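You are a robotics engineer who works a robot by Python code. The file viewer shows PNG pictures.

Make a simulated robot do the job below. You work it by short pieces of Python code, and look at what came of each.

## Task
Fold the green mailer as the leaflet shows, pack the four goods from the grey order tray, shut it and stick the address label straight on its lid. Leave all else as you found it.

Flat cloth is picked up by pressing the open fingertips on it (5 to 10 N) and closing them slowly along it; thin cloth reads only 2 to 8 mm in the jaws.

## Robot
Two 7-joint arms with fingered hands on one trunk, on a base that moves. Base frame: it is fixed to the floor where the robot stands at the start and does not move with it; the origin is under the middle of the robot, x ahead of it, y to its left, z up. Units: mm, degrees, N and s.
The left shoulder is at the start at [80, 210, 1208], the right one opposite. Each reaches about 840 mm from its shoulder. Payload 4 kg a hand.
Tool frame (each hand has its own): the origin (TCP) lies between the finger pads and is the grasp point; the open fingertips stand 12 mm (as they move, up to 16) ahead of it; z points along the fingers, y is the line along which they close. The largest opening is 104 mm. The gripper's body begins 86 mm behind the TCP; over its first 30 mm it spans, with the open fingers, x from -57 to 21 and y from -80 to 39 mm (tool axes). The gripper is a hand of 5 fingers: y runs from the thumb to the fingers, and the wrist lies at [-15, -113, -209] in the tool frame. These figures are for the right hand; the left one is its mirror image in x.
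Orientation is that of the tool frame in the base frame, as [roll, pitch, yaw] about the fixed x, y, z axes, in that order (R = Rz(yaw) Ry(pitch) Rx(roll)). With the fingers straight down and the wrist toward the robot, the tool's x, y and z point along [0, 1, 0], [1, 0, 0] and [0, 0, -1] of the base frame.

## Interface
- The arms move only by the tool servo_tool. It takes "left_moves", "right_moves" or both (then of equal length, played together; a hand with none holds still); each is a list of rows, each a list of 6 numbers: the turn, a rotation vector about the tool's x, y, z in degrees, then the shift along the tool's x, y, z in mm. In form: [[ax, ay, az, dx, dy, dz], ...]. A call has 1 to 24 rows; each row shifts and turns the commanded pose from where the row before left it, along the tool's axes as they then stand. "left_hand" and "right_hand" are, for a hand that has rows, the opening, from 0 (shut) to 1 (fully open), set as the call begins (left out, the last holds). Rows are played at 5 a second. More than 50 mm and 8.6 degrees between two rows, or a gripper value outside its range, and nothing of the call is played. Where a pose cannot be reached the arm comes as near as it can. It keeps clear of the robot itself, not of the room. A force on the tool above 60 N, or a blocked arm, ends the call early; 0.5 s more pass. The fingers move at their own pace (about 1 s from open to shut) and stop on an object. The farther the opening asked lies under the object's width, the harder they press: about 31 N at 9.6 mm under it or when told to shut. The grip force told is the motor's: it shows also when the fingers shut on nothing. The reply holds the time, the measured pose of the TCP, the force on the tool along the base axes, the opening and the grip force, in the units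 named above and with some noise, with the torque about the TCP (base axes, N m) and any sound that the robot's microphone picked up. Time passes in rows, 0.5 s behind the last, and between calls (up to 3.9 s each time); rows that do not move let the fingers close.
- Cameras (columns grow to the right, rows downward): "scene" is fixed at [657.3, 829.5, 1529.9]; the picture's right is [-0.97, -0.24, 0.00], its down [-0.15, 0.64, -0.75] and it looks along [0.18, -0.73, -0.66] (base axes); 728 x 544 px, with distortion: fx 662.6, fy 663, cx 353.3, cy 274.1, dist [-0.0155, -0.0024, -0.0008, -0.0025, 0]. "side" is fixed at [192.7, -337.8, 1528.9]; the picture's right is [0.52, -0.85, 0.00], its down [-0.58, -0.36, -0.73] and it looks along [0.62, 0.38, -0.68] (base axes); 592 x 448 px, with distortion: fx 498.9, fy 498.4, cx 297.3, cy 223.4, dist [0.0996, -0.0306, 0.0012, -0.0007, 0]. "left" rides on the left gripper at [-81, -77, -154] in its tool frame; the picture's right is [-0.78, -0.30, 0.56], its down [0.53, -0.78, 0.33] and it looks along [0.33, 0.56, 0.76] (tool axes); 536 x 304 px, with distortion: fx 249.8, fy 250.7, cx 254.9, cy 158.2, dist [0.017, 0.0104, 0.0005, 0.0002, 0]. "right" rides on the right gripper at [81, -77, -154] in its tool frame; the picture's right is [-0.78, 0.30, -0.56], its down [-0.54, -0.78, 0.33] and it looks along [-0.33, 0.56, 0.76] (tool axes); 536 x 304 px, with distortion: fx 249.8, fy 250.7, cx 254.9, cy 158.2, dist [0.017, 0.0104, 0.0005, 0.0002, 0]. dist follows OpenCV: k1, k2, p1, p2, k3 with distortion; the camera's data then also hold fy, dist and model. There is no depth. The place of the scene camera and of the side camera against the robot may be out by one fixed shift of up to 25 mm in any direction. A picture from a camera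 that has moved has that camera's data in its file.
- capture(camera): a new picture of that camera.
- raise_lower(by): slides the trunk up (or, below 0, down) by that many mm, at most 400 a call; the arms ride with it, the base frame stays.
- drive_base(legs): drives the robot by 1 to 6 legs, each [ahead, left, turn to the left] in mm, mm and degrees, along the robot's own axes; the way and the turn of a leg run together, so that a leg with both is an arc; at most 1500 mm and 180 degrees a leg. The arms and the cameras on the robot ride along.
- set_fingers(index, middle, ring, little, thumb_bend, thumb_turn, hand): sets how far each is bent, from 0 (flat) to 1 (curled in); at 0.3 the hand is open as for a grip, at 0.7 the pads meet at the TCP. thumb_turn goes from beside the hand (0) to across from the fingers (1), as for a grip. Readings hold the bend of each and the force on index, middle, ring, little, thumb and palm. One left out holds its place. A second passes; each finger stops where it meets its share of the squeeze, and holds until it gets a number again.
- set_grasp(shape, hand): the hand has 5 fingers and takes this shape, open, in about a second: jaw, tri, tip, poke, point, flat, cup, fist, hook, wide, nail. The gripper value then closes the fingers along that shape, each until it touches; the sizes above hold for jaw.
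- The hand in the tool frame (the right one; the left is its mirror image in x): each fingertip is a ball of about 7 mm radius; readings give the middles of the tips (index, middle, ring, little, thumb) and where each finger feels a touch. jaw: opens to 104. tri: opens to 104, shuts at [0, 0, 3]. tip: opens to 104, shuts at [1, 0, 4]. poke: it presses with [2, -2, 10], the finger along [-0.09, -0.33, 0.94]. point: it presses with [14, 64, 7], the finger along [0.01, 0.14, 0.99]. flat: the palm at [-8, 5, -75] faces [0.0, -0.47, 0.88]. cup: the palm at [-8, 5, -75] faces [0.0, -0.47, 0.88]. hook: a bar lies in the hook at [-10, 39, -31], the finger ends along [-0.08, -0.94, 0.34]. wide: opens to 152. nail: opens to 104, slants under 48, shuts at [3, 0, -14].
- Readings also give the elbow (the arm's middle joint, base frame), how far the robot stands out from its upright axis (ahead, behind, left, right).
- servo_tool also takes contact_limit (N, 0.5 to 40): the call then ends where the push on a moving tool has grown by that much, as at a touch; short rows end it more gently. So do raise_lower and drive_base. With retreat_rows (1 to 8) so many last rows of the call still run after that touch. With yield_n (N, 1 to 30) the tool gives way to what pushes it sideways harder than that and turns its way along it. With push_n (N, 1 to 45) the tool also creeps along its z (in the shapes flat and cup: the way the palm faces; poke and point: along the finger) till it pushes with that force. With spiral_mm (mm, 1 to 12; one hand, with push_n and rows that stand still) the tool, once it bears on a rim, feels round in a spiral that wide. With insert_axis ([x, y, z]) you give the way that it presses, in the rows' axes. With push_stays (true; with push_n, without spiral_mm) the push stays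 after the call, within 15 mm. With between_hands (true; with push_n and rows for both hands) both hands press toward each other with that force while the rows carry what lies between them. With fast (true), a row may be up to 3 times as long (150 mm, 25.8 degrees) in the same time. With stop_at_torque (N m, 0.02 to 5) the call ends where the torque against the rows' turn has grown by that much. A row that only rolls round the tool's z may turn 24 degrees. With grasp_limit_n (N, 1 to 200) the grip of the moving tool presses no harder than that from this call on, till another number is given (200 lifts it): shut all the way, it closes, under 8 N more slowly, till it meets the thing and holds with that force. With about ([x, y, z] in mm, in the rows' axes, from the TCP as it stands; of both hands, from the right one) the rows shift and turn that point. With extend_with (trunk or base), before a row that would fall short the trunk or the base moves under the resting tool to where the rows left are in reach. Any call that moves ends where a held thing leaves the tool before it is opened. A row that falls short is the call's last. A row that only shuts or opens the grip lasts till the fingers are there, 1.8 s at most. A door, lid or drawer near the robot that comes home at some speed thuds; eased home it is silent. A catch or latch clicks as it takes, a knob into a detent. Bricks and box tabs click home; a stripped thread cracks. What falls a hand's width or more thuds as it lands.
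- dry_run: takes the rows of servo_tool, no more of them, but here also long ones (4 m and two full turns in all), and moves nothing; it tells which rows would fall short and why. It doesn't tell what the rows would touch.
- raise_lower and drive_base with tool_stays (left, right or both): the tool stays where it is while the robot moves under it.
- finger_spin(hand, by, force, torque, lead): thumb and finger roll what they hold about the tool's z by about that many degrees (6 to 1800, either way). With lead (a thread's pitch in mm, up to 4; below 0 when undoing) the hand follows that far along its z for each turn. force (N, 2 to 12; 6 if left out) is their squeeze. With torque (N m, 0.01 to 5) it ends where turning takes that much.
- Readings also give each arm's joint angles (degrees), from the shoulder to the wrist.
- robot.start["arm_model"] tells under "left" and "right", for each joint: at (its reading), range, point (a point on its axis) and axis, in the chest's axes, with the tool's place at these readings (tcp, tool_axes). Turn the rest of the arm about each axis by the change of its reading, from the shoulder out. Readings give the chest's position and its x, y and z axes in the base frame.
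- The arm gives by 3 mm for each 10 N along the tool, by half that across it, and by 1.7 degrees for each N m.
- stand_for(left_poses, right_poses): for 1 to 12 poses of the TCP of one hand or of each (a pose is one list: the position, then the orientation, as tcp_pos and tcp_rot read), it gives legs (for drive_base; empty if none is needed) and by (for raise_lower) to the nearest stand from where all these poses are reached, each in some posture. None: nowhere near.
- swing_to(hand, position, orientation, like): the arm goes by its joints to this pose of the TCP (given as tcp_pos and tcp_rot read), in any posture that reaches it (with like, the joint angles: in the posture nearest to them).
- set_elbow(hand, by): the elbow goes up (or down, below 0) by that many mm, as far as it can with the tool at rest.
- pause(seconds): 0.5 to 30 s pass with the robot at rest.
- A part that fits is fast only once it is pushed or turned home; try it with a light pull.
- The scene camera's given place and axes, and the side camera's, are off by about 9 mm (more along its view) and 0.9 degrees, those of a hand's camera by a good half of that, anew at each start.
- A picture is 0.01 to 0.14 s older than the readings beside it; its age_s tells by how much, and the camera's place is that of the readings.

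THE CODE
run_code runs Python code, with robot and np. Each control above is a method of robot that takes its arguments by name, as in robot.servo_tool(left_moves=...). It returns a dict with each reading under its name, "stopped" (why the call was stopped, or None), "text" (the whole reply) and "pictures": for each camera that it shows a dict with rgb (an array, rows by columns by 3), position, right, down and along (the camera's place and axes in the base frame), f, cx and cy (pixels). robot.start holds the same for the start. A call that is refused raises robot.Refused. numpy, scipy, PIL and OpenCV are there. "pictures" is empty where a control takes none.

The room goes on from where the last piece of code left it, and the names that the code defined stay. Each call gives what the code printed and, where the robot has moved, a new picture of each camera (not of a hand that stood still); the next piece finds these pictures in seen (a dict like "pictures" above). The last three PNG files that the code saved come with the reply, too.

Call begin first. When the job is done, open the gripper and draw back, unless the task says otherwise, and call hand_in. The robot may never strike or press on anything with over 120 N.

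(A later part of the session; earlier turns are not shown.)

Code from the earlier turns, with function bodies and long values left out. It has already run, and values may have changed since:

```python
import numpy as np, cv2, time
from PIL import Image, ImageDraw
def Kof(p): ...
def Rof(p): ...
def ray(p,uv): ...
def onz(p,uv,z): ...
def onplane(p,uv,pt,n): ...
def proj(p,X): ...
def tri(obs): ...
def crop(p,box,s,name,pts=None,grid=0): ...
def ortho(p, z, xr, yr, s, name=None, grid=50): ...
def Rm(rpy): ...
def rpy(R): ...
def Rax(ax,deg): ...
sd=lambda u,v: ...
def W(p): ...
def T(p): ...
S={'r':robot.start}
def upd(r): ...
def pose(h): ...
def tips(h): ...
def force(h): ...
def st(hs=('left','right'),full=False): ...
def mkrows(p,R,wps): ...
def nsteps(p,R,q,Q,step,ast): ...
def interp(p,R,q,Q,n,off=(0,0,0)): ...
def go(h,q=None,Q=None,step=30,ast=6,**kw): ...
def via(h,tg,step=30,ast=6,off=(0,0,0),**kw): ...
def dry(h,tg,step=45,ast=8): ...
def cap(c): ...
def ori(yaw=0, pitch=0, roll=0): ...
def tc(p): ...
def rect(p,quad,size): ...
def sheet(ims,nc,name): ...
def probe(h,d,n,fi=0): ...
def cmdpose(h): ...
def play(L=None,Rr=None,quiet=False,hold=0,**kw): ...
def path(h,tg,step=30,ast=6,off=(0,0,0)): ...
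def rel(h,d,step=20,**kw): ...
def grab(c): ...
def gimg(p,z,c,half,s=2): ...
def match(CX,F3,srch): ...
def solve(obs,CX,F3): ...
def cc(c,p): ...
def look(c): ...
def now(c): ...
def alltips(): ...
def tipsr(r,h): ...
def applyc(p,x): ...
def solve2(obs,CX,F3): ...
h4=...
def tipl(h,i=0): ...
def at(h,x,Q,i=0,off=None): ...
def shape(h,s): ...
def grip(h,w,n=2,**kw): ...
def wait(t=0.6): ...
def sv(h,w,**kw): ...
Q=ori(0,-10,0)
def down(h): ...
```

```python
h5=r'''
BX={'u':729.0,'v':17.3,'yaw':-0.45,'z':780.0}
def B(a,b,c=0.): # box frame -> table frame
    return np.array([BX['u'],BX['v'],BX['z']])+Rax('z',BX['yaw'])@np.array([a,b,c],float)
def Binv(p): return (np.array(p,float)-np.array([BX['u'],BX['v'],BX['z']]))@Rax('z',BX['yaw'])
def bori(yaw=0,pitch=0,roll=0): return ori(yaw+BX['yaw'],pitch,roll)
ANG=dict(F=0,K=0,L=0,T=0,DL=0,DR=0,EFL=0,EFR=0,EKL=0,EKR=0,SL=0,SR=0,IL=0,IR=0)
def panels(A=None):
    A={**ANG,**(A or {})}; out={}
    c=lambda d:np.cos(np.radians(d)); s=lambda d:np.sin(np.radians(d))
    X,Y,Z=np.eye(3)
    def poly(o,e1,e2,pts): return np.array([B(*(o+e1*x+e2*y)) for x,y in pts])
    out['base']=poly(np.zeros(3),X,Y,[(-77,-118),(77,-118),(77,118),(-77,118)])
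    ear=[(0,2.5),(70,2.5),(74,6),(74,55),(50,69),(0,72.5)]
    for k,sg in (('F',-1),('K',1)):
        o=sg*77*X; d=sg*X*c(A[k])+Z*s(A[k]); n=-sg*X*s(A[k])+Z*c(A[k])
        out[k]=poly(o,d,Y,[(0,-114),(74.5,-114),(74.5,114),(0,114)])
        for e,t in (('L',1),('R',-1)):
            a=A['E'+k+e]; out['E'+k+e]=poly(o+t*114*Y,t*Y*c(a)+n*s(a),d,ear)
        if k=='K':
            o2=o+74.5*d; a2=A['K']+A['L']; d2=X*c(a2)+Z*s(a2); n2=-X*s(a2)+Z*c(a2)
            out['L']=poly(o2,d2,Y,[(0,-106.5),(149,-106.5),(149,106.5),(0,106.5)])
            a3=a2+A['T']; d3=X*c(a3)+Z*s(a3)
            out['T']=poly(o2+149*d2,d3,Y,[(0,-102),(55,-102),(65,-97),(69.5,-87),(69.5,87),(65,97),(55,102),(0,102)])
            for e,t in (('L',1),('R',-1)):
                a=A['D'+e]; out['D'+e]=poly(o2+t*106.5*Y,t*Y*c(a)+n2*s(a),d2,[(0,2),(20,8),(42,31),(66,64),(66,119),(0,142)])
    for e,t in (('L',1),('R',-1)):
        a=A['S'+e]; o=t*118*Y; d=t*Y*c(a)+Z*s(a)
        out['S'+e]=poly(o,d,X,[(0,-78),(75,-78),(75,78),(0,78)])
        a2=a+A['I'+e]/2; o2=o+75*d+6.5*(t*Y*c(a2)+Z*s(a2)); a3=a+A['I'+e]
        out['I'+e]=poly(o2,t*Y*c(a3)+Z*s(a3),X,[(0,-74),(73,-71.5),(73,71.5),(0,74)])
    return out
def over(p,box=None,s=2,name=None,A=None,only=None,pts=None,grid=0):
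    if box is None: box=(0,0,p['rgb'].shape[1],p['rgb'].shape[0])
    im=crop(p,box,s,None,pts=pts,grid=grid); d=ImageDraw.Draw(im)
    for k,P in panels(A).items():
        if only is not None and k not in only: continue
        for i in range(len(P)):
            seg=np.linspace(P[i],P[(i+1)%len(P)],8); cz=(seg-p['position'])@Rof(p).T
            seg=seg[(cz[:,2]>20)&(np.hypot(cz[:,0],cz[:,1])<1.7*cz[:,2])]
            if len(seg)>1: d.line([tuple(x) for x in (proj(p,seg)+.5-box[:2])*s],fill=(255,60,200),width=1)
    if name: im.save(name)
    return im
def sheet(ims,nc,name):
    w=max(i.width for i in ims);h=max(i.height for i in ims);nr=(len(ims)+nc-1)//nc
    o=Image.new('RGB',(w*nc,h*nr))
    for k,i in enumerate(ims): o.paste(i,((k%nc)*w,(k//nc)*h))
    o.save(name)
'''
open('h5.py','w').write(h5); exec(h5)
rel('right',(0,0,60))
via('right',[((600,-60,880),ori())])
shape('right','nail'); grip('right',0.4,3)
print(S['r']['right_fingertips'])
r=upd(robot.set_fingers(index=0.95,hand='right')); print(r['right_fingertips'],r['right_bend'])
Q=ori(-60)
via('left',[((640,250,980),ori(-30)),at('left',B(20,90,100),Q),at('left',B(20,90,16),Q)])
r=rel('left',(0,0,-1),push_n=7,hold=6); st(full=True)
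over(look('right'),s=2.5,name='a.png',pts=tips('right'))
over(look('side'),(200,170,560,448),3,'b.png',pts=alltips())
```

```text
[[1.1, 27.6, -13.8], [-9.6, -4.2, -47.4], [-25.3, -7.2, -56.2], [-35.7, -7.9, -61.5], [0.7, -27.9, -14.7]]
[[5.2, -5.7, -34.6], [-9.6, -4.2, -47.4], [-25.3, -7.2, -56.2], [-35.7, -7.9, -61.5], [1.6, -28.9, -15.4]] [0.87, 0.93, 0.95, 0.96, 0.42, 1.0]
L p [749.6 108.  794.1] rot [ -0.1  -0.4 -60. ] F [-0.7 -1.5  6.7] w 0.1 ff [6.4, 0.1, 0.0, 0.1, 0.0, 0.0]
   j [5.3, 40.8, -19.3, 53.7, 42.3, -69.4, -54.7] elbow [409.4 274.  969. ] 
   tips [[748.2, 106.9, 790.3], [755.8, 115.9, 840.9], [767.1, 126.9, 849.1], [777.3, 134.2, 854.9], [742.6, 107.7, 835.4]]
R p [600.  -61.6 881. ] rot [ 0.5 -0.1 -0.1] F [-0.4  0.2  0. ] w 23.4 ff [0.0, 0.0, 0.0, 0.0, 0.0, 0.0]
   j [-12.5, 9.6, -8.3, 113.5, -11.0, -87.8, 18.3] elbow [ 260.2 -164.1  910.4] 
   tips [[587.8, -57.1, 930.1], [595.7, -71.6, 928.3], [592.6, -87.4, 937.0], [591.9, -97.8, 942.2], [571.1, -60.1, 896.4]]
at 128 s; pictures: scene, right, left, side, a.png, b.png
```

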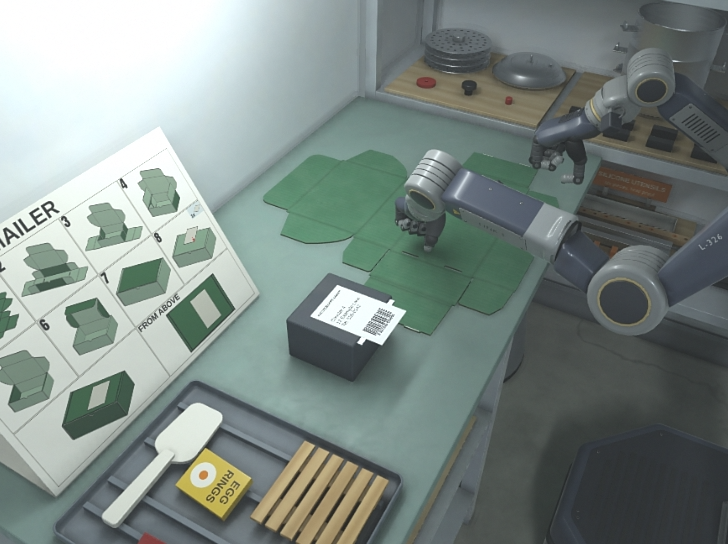

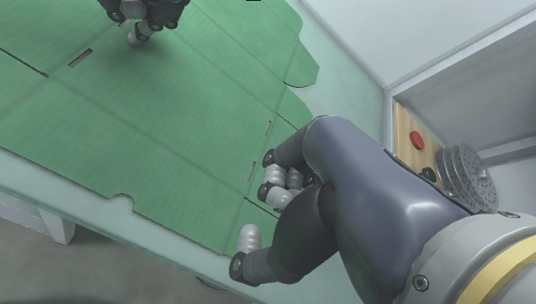

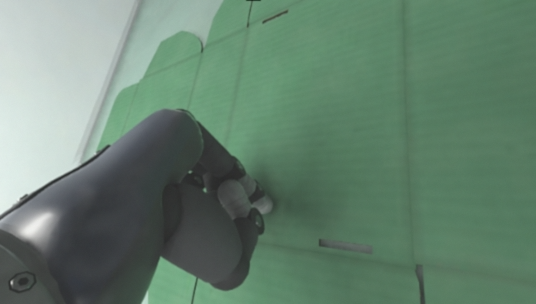

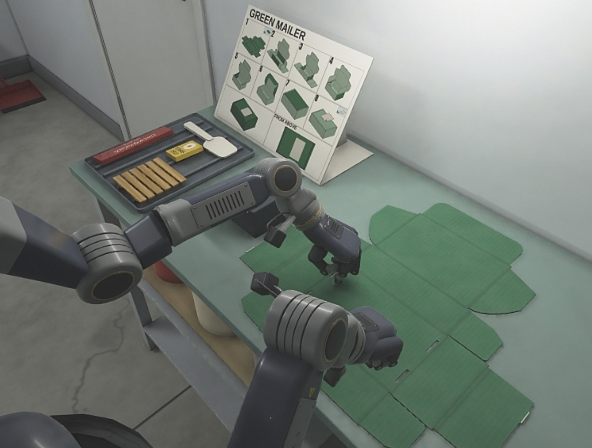

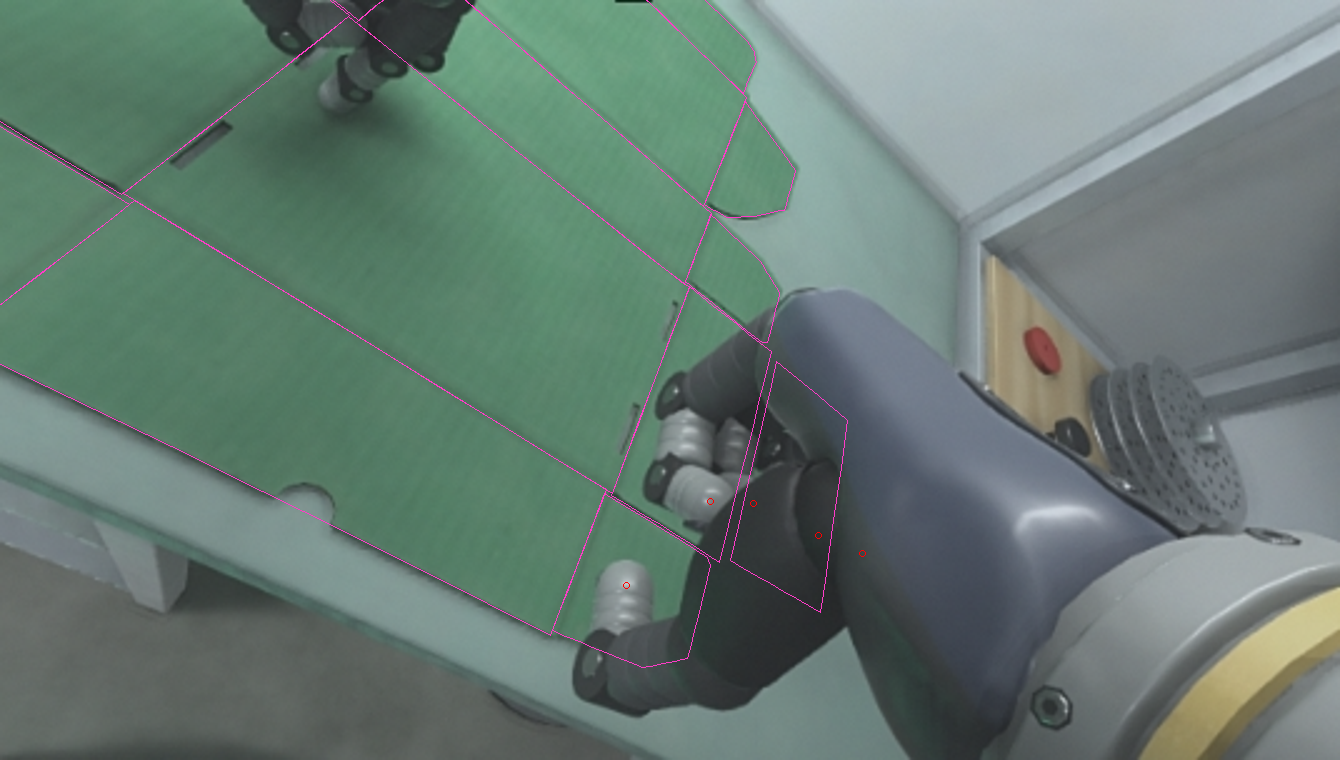

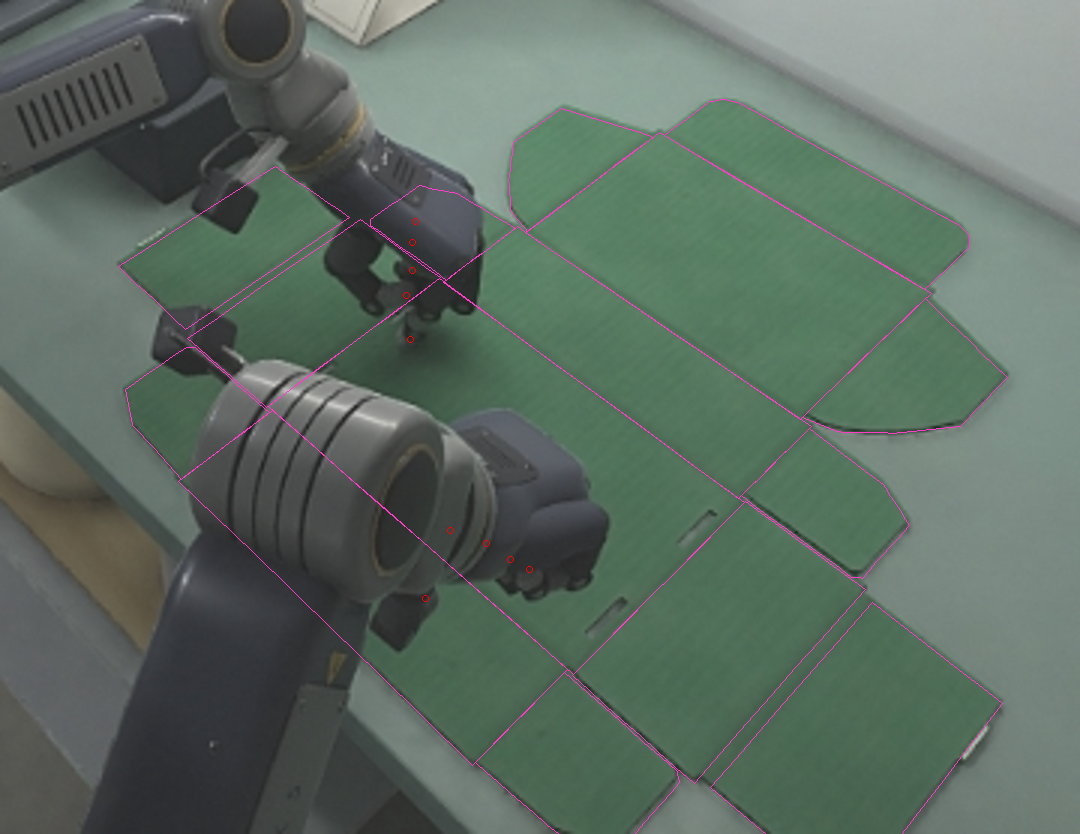

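```python
Q=bori()
via('right',[at('right',B(-168,-55,14),Q,4)])
r=rel('right',(0,0,-14),step=1,contact_limit=2); wait(); st('right',True)
a=over(look('right'),(160,150,340,304),4,None,pts=tips('right'))
probe('right',(0,0,-0.7),1,4)
probe('right',(3,0,0),7,4)
b=over(look('right'),(160,150,340,304),4,None,pts=tips('right'))
sheet([a,b],2,'a.png')
```

```text
stopped: stopped in row 7 (right hand): the force on the tool changed by as much as was asked; the commanded pose now lies on the row's line, as far along as the tool got
R p [587.9 -39.2 773.3] rot [-0.2  0.1 -0.5] F [0.4 0.6 1. ] w 23.3 ff [0.0, 0.0, 0.0, 0.0, 1.1, 0.0]
   j [-15.1, -0.2, -10.8, 100.7, -17.1, -67.3, 28.3] elbow [ 210.  -179.3  906.1] 
   tips [[575.9, -34.0, 822.4], [583.7, -48.6, 820.7], [580.6, -64.2, 829.6], [579.8, -74.6, 834.9], [559.4, -37.8, 789.1]]
[588.  -39.2 773.3] tip [559.5 -37.8 789.1] F [0.2 0.1 1.6] [0.1, 0.1, 0.1, 0.0, 1.2, 0.0]
[592.1 -38.2 773.1] tip [563.  -36.9 788.2] F [-1.3  0.7  1. ] [0.1, 0.0, 0.0, 0.1, 1.5, 0.1]
[593.7 -37.6 773.1] tip [564.6 -36.3 788.2] F [-0.7  0.1  1.8] [0.1, 0.1, 0.0, 0.0, 1.7, 0.1]
[596.4 -37.9 772.6] tip [567.4 -36.6 787.7] F [-0.7  0.5  1.8] [0.0, 0.1, 0.1, 0.0, 1.5, 0.1]
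[600.1 -38.2 771.9] tip [571.1 -36.9 787. ] F [-0.1  0.3  2.2] [0.0, 0.0, 0.0, 0.0, 1.9, 0.0]
[602.9 -39.  773.3] tip [573.9 -37.6 788.4] F [-0.9  0.2  1.5] [0.0, 0.0, 0.0, 0.1, 2.0, 0.1]
[605.5 -37.7 772.6] tip [576.4 -36.3 787.7] F [-0.6 -0.3  0.7] [0.1, 0.0, 0.0, 0.1, 2.0, 0.0]
[607.9 -39.  772.5] tip [578.8 -37.7 787.6] F [-0.3 -0.5  1. ] [0.0, 0.0, 0.1, 0.1, 1.8, 0.0]
at 139 s; pictures: scene, right, side, a.png
```

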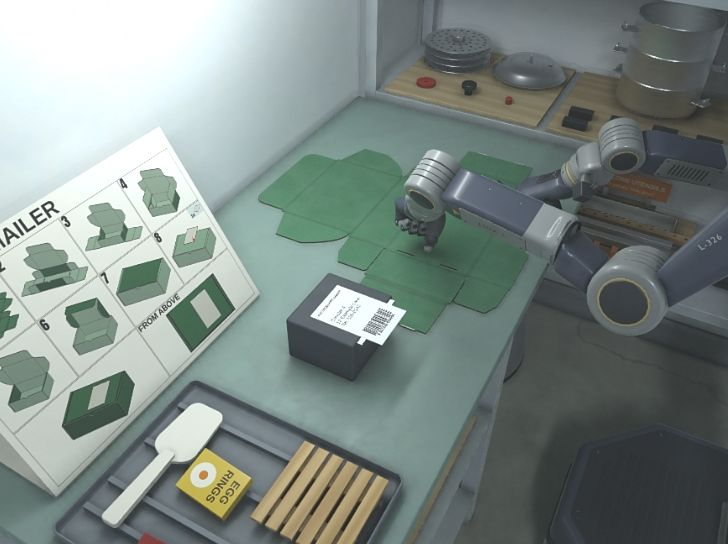

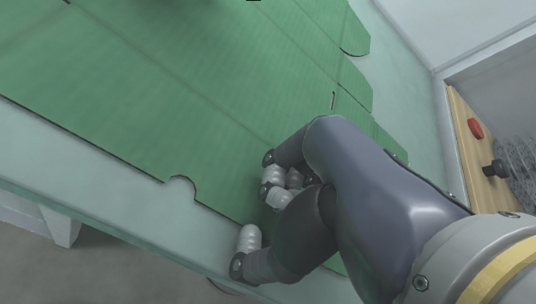

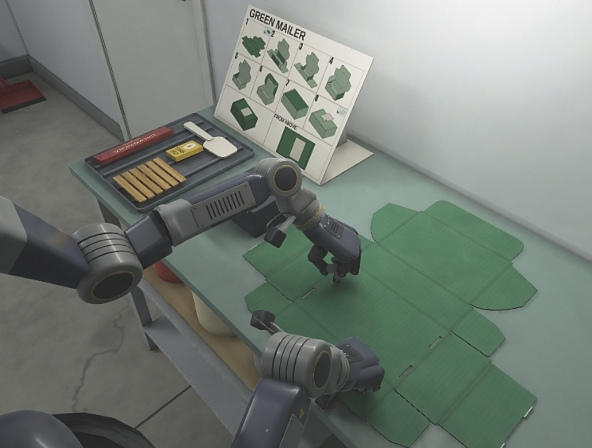

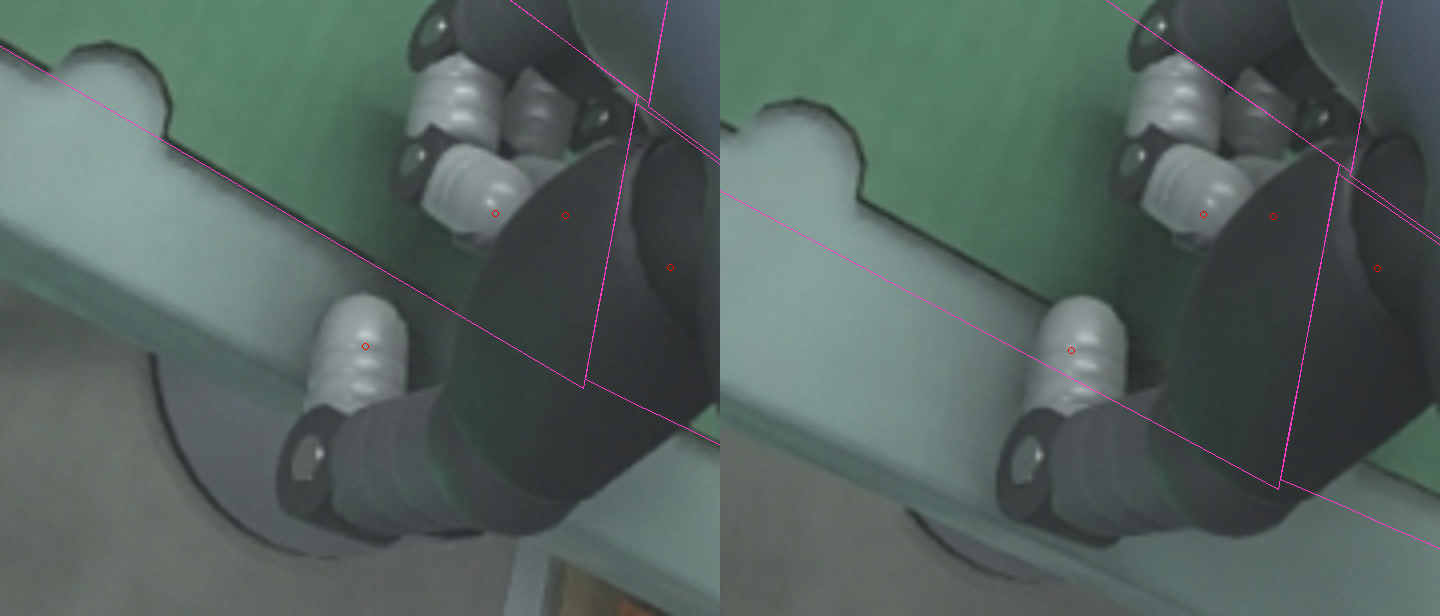

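```python
h6=r'''
from scipy.optimize import minimize
def green(p):
    im=cv2.GaussianBlur(p['rgb'].astype(np.float32),(0,0),0.7)
    return (im[...,1]-(im[...,0]+im[...,2])/2)/(im[...,1]+1)
def sil(p,A=None,ss=2):
    H,Wd=p['rgb'].shape[:2]; m=np.zeros((H*ss,Wd*ss),np.uint8)
    for k,P in panels(A).items():
        pts=np.concatenate([np.linspace(P[i],P[(i+1)%len(P)],6,endpoint=False) for i in range(len(P))])
        cz=(pts-p['position'])@Rof(p).T
        ok=(cz[:,2]>20)&(np.hypot(cz[:,0],cz[:,1])<2.2*cz[:,2])
        if ok.sum()<3: continue
        uv=(proj(p,pts[ok])+.5)*ss-.5
        cv2.fillPoly(m,[np.round(uv*16).astype(np.int32)],255,cv2.LINE_AA,4)
    m=cv2.morphologyEx(m,cv2.MORPH_CLOSE,np.ones((7,7),np.uint8))
    return cv2.resize(m,(Wd,H),interpolation=cv2.INTER_AREA)/255.
def setp(keys,x):
    for k,v in zip(keys,x):
        (BX if k in BX else ANG)[k]=float(v)
def getp(keys): return np.array([(BX if k in BX else ANG)[k] for k in keys],float)
def fitsil(ps,keys=('u','v','yaw'),stepsz=3):
    D=[]
    for p in ps:
        g=green(p); ok=cv2.erode((g>0.06).astype(np.uint8),np.ones((3,3)))>0
        D.append((np.clip((g-0.15)/0.11,0,1),ok))
    def cost(x):
        setp(keys,x); return sum((((sil(p)-t)**2)*ok).sum() for p,(t,ok) in zip(ps,D))
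    x0=getp(keys)
    for sz in (stepsz,1):
        sim=np.array([x0]+[x0+np.eye(len(keys))[i]*sz*(0.5 if keys[i]=='yaw' else 1 if keys[i] in BX else 2) for i in range(len(keys))])
        s=minimize(cost,x0,method='Nelder-Mead',options=dict(initial_simplex=sim,xatol=.1,fatol=1,maxfev=120*len(keys))); x0=s.x
    setp(keys,s.x); print('fit',{k:round(float(v),1) for k,v in zip(keys,s.x)},'cost',round(s.fun))
def fitpts(obs,keys,prior=None):
    # obs: (picture, panel, corner index, (u,v))
    from scipy.optimize import least_squares
    x0=getp(keys)
    def res(x):
        setp(keys,x); Pn=panels()
        return np.concatenate([proj(p,Pn[k][i])[0]-uv for p,k,i,uv in obs]+[(x-x0)*0.01])
    s=least_squares(res,x0); print('fit',{k:round(float(v),1) for k,v in zip(keys,s.x)},'res',res(s.x)[:2*len(obs)])
'''
open('h6.py','w').write(h6); exec(h6)
rel('right',(-10,0,40))
t0=time.time(); ps=[look('side'),look('scene')]; fitsil(ps); print(time.time()-t0)
rel('left',(0,0,50)); shape('left','tri')
Q=bori(-70)
via('left',[(B(25,60,50),Q),(B(25,60,18),Q)])
r=rel('left',(0,0,-1),push_n=14,hold=8); st(full=True)
over(look('side'),(200,170,560,448),3,'b.png',pts=alltips())
```

```text
fit {'u': 740.7, 'v': 18.8, 'yaw': -0.3} cost 11135
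7.605654239654541
L p [765.8  78.4 793.4] rot [  0.5  -1.6 -70.4] F [-3.9  3.3 14.1] w 101.5 ff [0.0, 11.8, 0.0, 0.1, 1.8, 0.0]
   j [0.1, 49.3, -18.1, 38.6, 48.7, -68.2, -67.5] elbow [440.8 255.6 999.5] 
   tips [[777.1, 19.2, 792.7], [793.4, 25.3, 790.7], [785.5, 94.8, 848.5], [797.0, 100.2, 855.1], [746.1, 134.3, 789.3]]
R p [598.7 -38.2 812. ] rot [-0.2 -0.  -0.5] F [0.7 0.3 0. ] w 23.4 ff [0.0, 0.0, 0.0, 0.0, 0.1, 0.0]
   j [-14.9, 4.4, -10.6, 104.0, -15.3, -74.8, 25.8] elbow [ 234.7 -171.6  908.6] 
   tips [[586.6, -33.1, 861.1], [594.4, -47.6, 859.4], [591.3, -63.3, 868.3], [590.5, -73.7, 873.6], [569.6, -36.9, 827.1]]
at 146 s; pictures: scene, right, left, side, b.png
```

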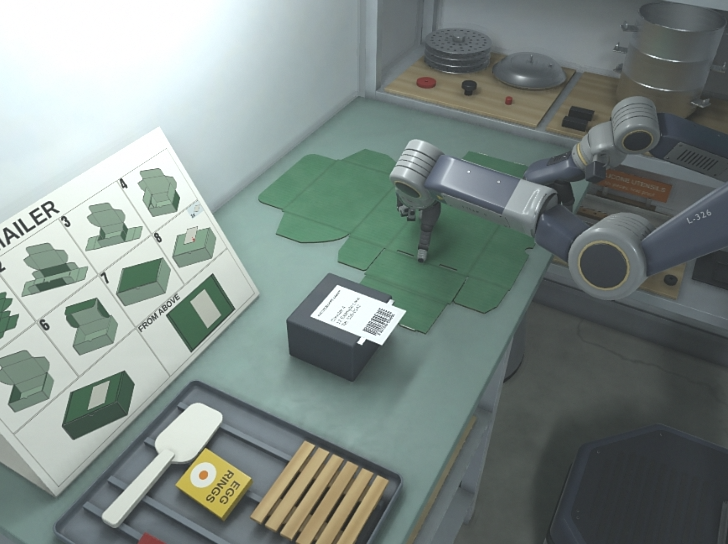

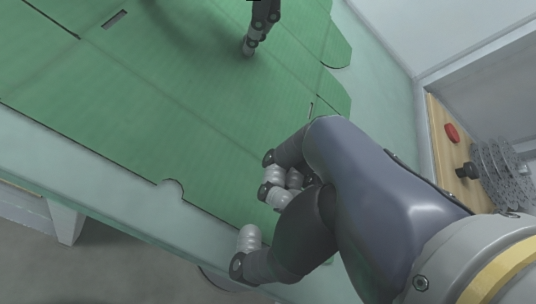

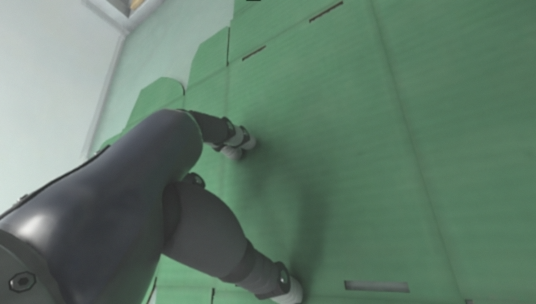

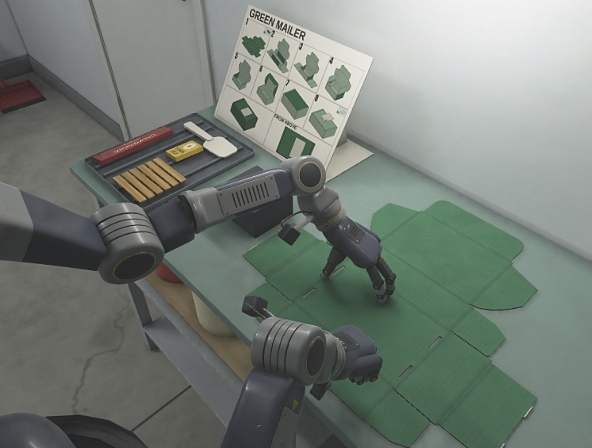

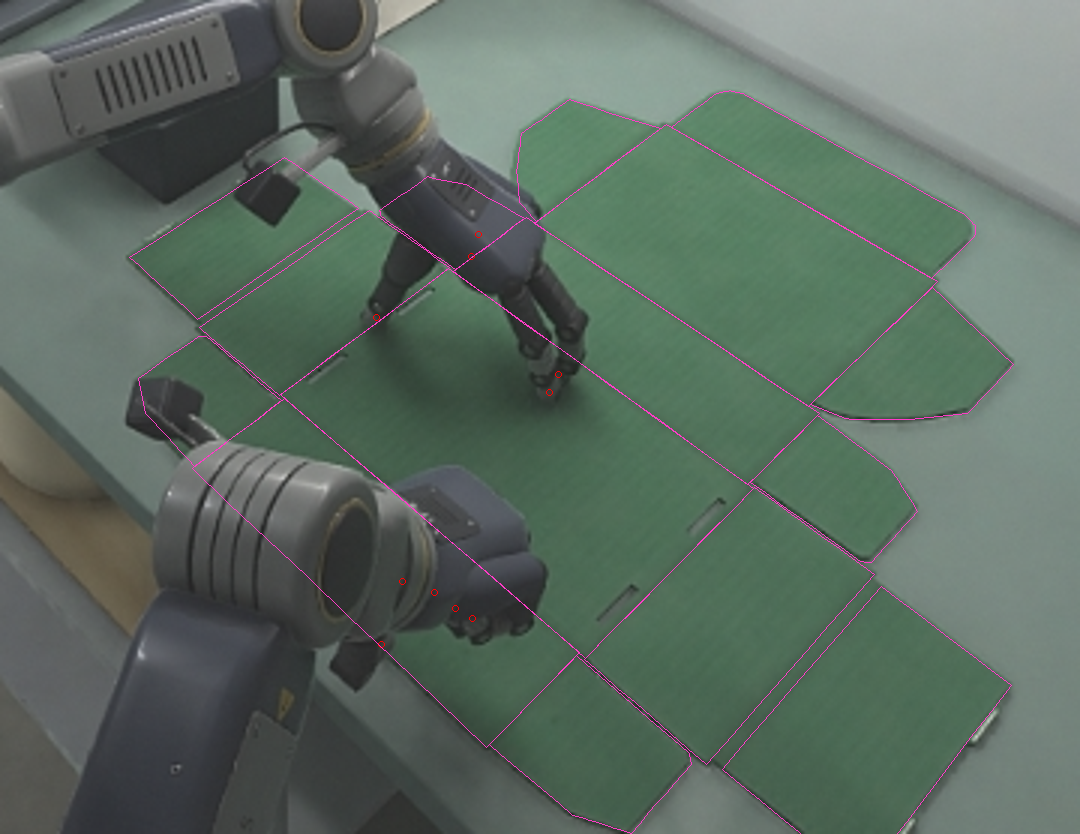

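```python
Q=bori(-70,-3)
via('left',[(B(25,60,18),Q)])
r=rel('left',(0,0,-1),push_n=14,push_stays=True,hold=8); st()
Q=bori()
via('right',[at('right',B(-168,-55,14),Q,4),at('right',B(-168,-55,7),Q,4)],step=10,hold=3); st()
def probe(h,d,n,fi=0,fmax=8):
    o='left' if h=='right' else 'right'
    for i in range(n):
        p,R=pose(h)
        r=upd(robot.servo_tool(**{h+'_moves':[[0,0,0]+[float(x) for x in R.T@np.array(d,float)]]+[[0]*6]*3}))
        print('tip',Binv(tips(h)[fi]),'F',force(h),r[h+'_finger forces'][fi],'| other',force(o))
        if r['stopped'] or np.linalg.norm(force(h))>fmax: break
probe('right',(0,0,-0.7),2,4)
probe('right',(2,0,0),9,4)
over(look('right'),(100,100,340,304),4,'a.png',pts=tips('right'))
```

```text
L p [765.2  78.2 793.2] rot [  0.2  -2.1 -70.4] F [-2.3  3.  11.5] w 101.3 ff [0.0, 8.0, 0.0, 0.0, 4.4, 0.0]
R p [599.  -38.4 812.5] rot [-0.2 -0.  -0.5] F [-0.2 -1.1 -0.3] w 23.4 ff [0.1, 0.0, 0.0, 0.0, 0.0, 0.0]
L p [764.7  78.9 792. ] rot [  0.2  -1.6 -70.3] F [-1.6  1.7 13. ] w 99.9 ff [0.0, 6.2, 0.0, 0.1, 6.6, 0.0]
R p [599.7 -36.2 772.6] rot [-0.2  0.1 -0.6] F [-0.3  0.7  3.6] w 23.2 ff [0.0, 0.0, 0.0, 0.1, 2.6, 0.0]
tip [-167.5  -54.7    7.2] F [-1.7  0.1  5.9] 5.1 | other [-1.3  1.6 13.2]
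tip [-167.5  -54.7    7.2] F [-1.7  0.9  5.3] 5.1 | other [-2.1  2.  13.1]
tip [-164.7  -54.4    7.9] F [-1.3 -0.3  6.1] 6.0 | other [-1.   1.6 12.8]
tip [-164.9  -54.     7.3] F [-1.4  0.   5.7] 5.2 | other [-1.7  1.8 13.7]
tip [-162.   -54.2    6.9] F [-1.5  0.8  4.6] 4.9 | other [-2.2  2.2 15.2]
tip [-160.   -53.5    7.5] F [-2.4  0.2  5.2] 5.0 | other [-2.5  2.7 14.5]
tip [-160.1  -54.7    8. ] F [-3.5  1.   5.5] 6.8 | other [-0.8  2.1 13.4]
tip [-159.3  -54.3    8.4] F [-6.9  0.5  8. ] 10.0 | other [ 0.1  2.9 14. ]
at 159 s; pictures: scene, right, left, side, a.png
```

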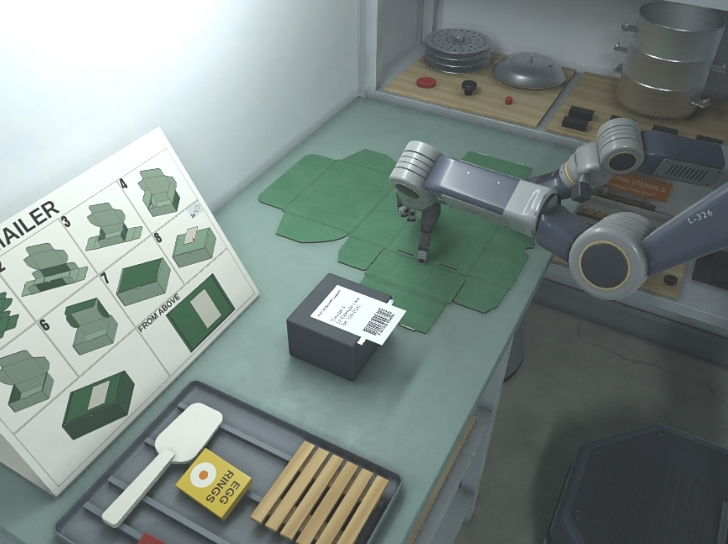

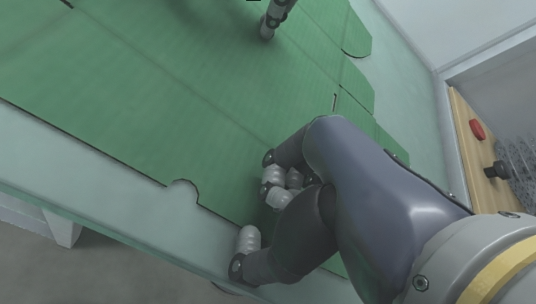

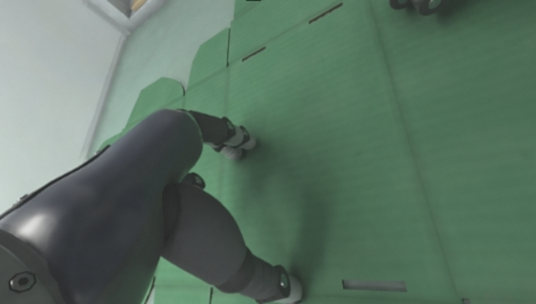

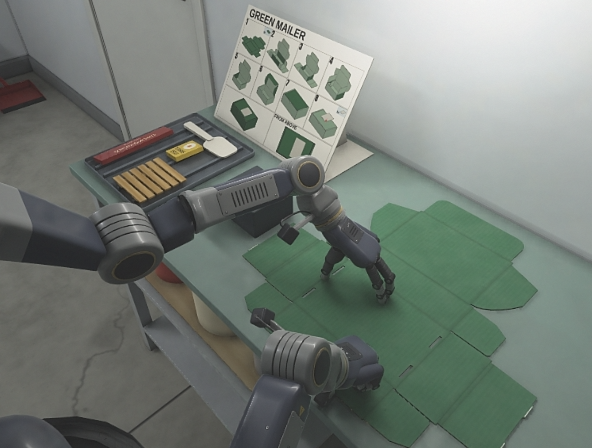

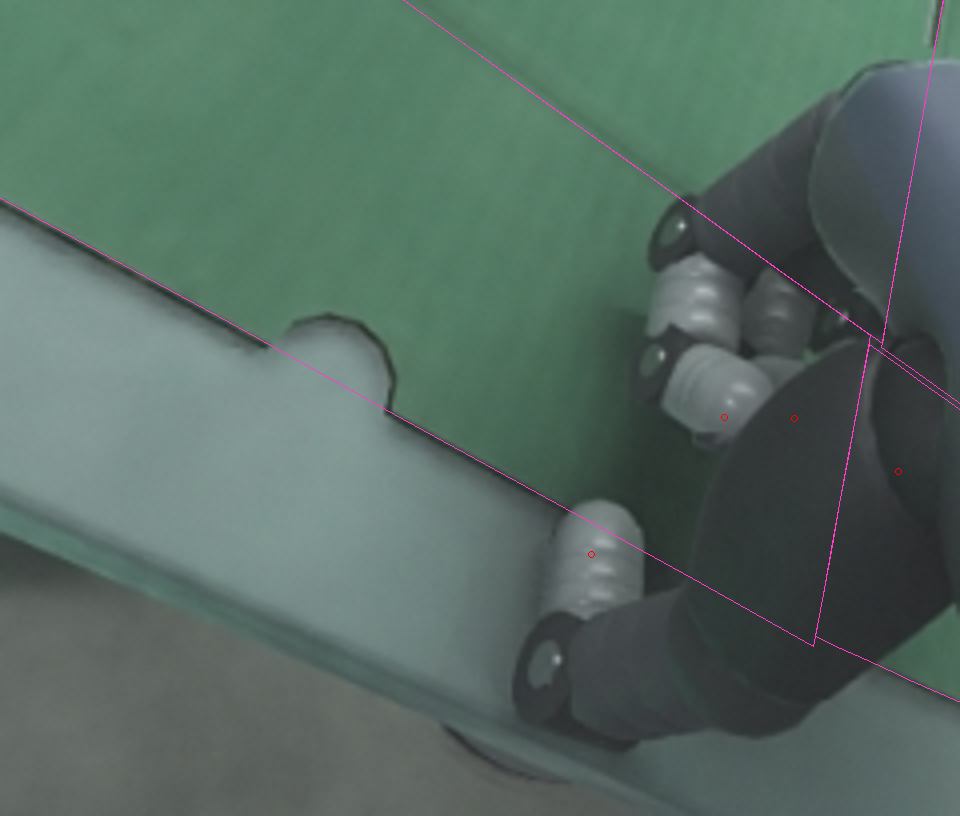

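```python
probe('right',(0.2,0,2),8,4,fmax=14)
over(look('right'),(100,100,340,304),4,'a.png',pts=tips('right'))
```

```text
tip [-158.9  -53.9    9.1] F [-4.8 -0.   3.9] 7.4 | other [-0.7  1.9 14.4]
tip [-157.9  -54.     7.8] F [-2.7 -0.5  0.6] 3.2 | other [-1.9  2.7 14.9]
tip [-158.   -54.8    8.3] F [-2.5 -0.7  0.4] 2.8 | other [-0.4  1.6 14.3]
tip [-157.4  -55.4   10.7] F [-3.1 -0.4 -1.3] 3.6 | other [-0.7  2.2 13.9]
tip [-157.7  -54.5   11.7] F [-2.1 -0.3 -0.9] 2.6 | other [-1.1  0.2 13.9]
tip [-155.9  -52.9   17.6] F [-0.7 -0.4 -0.7] 0.0 | other [-0.7  1.7 14.9]
tip [-153.7  -53.1   19.8] F [ 0.6  0.1 -0.2] 0.0 | other [-1.7  0.6 14.4]
tip [-153.4  -52.8   21. ] F [-0.1  0.4  0. ] 0.0 | other [-0.7  1.4 14.3]
at 172 s; pictures: scene, right, side, a.png
```

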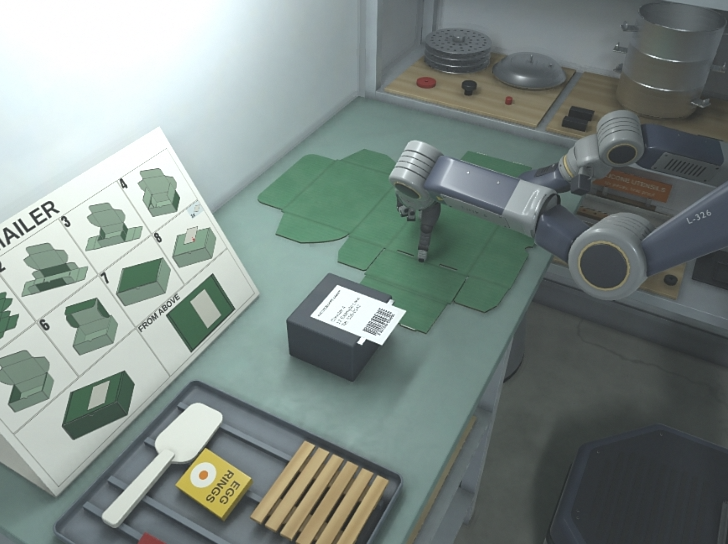

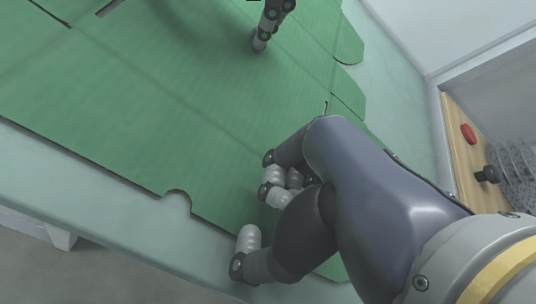

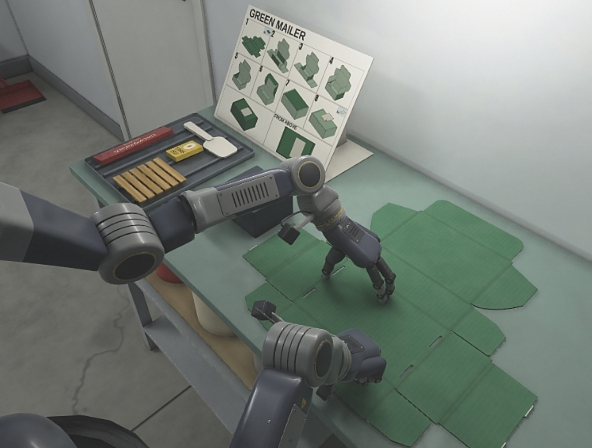

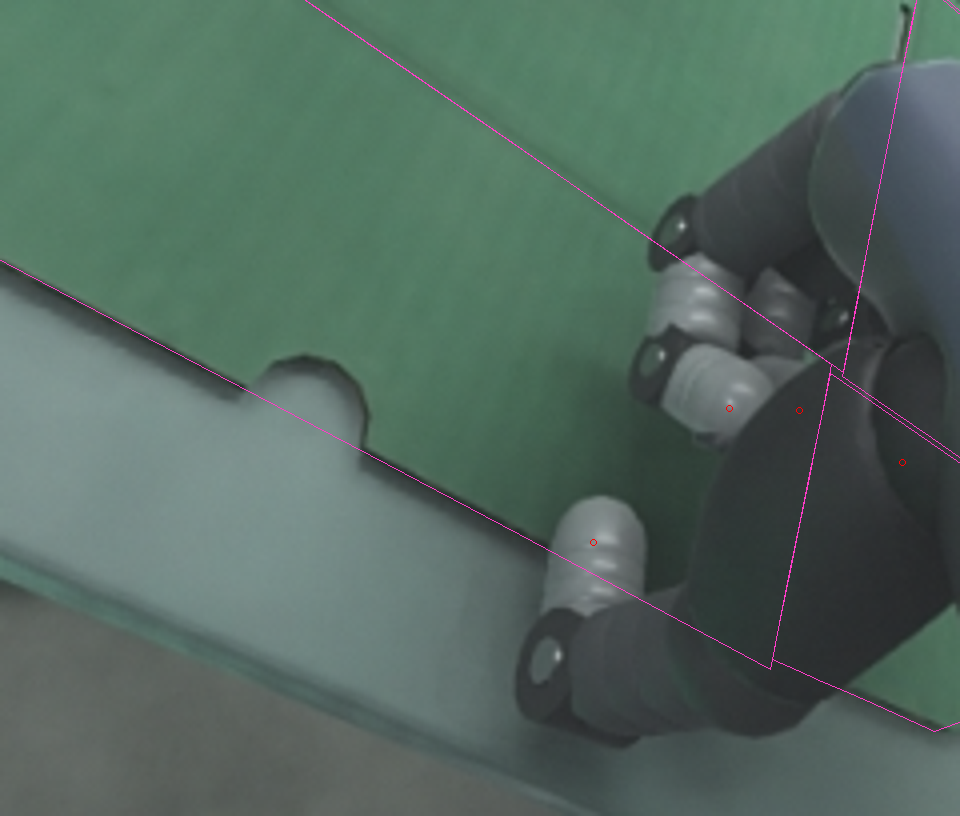

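```python
Q=bori()
via('right',[at('right',B(-168,-55,20),Q,4),at('right',B(-168,-55,7.5),Q,4)],step=10,hold=3); st()
probe('right',(2,0,0),12,4,fmax=6)
over(look('right'),(100,100,340,304),4,'a.png',pts=tips('right'))
```

```text
L p [766.8  78.9 792.3] rot [  0.   -1.7 -70.1] F [-1.1  1.7 14.5] w 94.5 ff [0.0, 7.1, 0.0, 0.1, 7.0, 0.0]
R p [600.9 -37.9 772.7] rot [-0.2  0.   0. ] F [-0.5 -0.1  0. ] w 23.7 ff [0.1, 0.0, 0.0, 0.1, 0.4, 0.0]
tip [-166.8  -54.9    8.4] F [-0.3 -0.1  0. ] 0.2 | other [-0.6  2.4 13.5]
tip [-164.5  -54.     8.1] F [0.1 0.7 0.1] 0.2 | other [-0.8  0.9 14.7]
tip [-162.4  -54.8    8. ] F [ 0.6 -1.   0.9] 0.2 | other [-0.6  1.  13.7]
tip [-160.8  -56.2    7.7] F [-0.2 -0.7 -1. ] 0.1 | other [-0.3  1.1 13.3]
tip [-159.7  -55.1    7.1] F [-0.6 -0.9  0.3] 0.4 | other [-0.7  1.4 14.9]
tip [-157.9  -55.3    7.7] F [-3.6 -0.4  0.9] 3.5 | other [-0.4  1.5 14.3]
tip [-157.4  -55.9    7.7] F [-6.4 -0.5  2.6] 8.8 | other [-0.2  0.7 13.5]
at 183 s; pictures: scene, right, side, a.png
```

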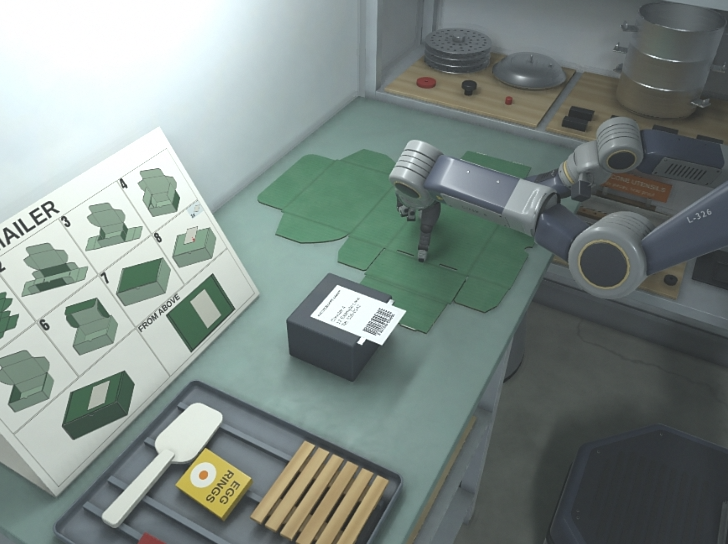

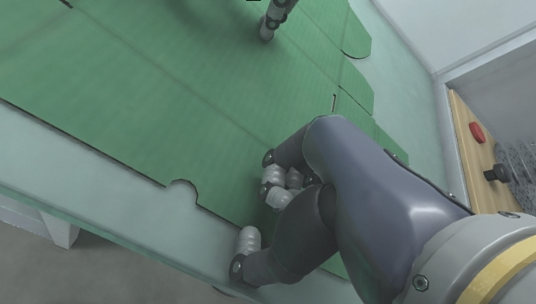

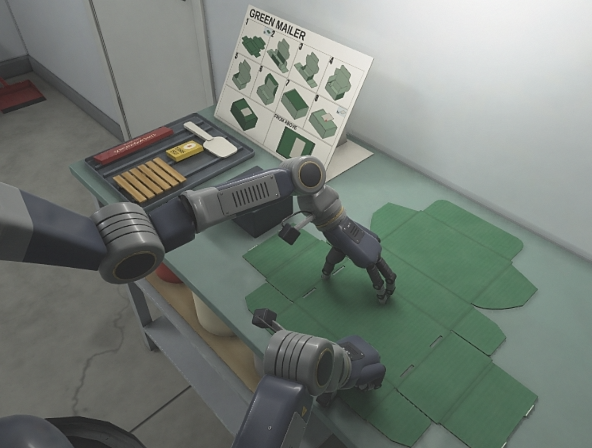

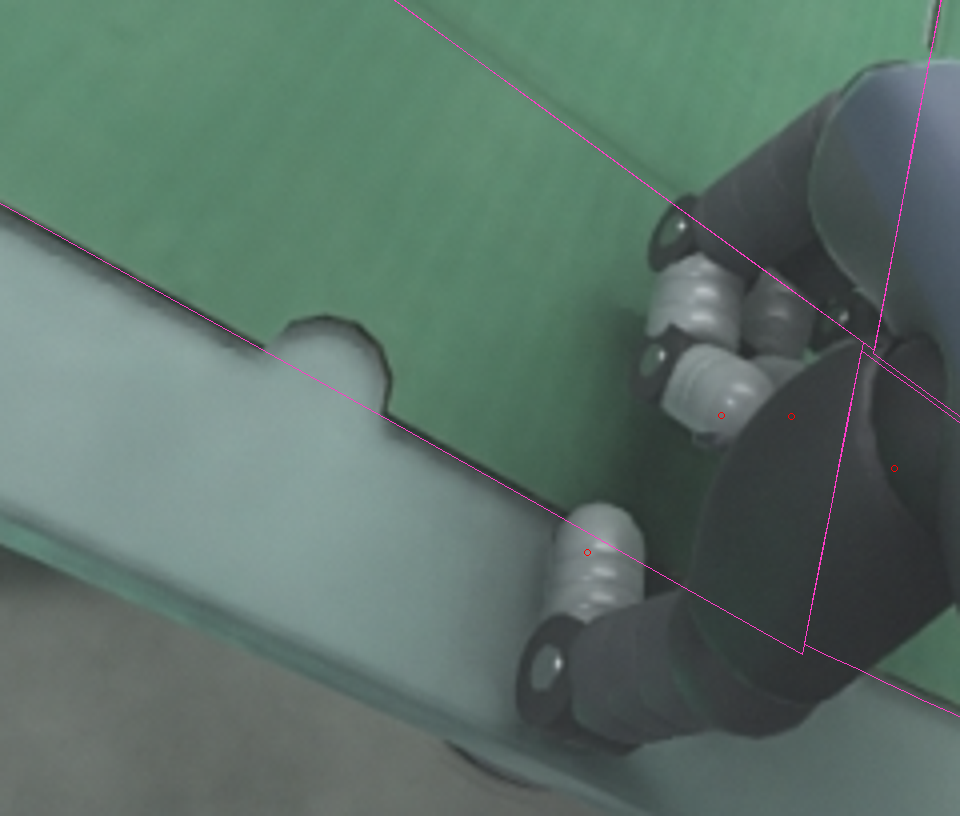

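```python
rel('right',(-6,0,0)); rel('right',(0,0,60)); rel('left',(0,0,80))
via('left',[(B(40,170,130),bori(0,10))]); via('right',[(B(40,-200,100),bori(0,10))])
for h in ('left','right'):
    shape(h,'nail'); grip(h,0.4,3)
fitsil([look('side'),look('scene')])
Q=bori(0,10)
def both(tl,tr,step=30,ast=6,**kw):
    a=path('left',tl,step,ast); b=path('right',tr,step,ast); return play(L=a,Rr=b,**kw)
both([at('left',B(98,207,40),Q),at('left',B(98,207,13),Q)],[at('right',B(98,-207,40),Q),at('right',B(98,-207,13),Q)],step=20,hold=2)
st(full=True)
over(look('left'),s=2,name='a.png',pts=tips('left')); over(look('right'),s=2,name='b.png',pts=tips('right'))
```

```text
fit {'u': 742.0, 'v': 16.5, 'yaw': 0.1} cost 7953
L p [807.3 224.9 785.8] rot [ 0.2 10.3  0.2] F [0.  0.7 0.8] w 42.7 ff [0.1, 0.0, 0.0, 0.0, 0.1, 0.0]
   j [5.2, 46.7, -15.7, 45.4, 8.1, -64.2, 6.7] elbow [431.3 275.5 987.7] 
   tips [[837.7, 224.3, 794.4], [811.6, 233.7, 832.5], [809.9, 249.2, 841.4], [810.4, 261.3, 848.6], [780.7, 223.2, 806.2]]
R p [ 810.9 -188.7  784.5] rot [ 0.  10.3 -0.1] F [-0.5 -0.5  0. ] w 42.7 ff [0.0, 0.0, 0.0, 0.1, 0.1, 0.1]
   j [3.9, 46.7, 0.4, 44.0, 1.8, -63.8, -4.4] elbow [ 432.8 -182.1  989.4] 
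   tips [[840.8, -187.6, 793.2], [815.2, -198.3, 831.9], [814.0, -213.4, 839.6], [814.0, -224.4, 846.4], [785.2, -187.8, 805.2]]
at 201 s; pictures: scene, right, left, side, a.png, b.png
```

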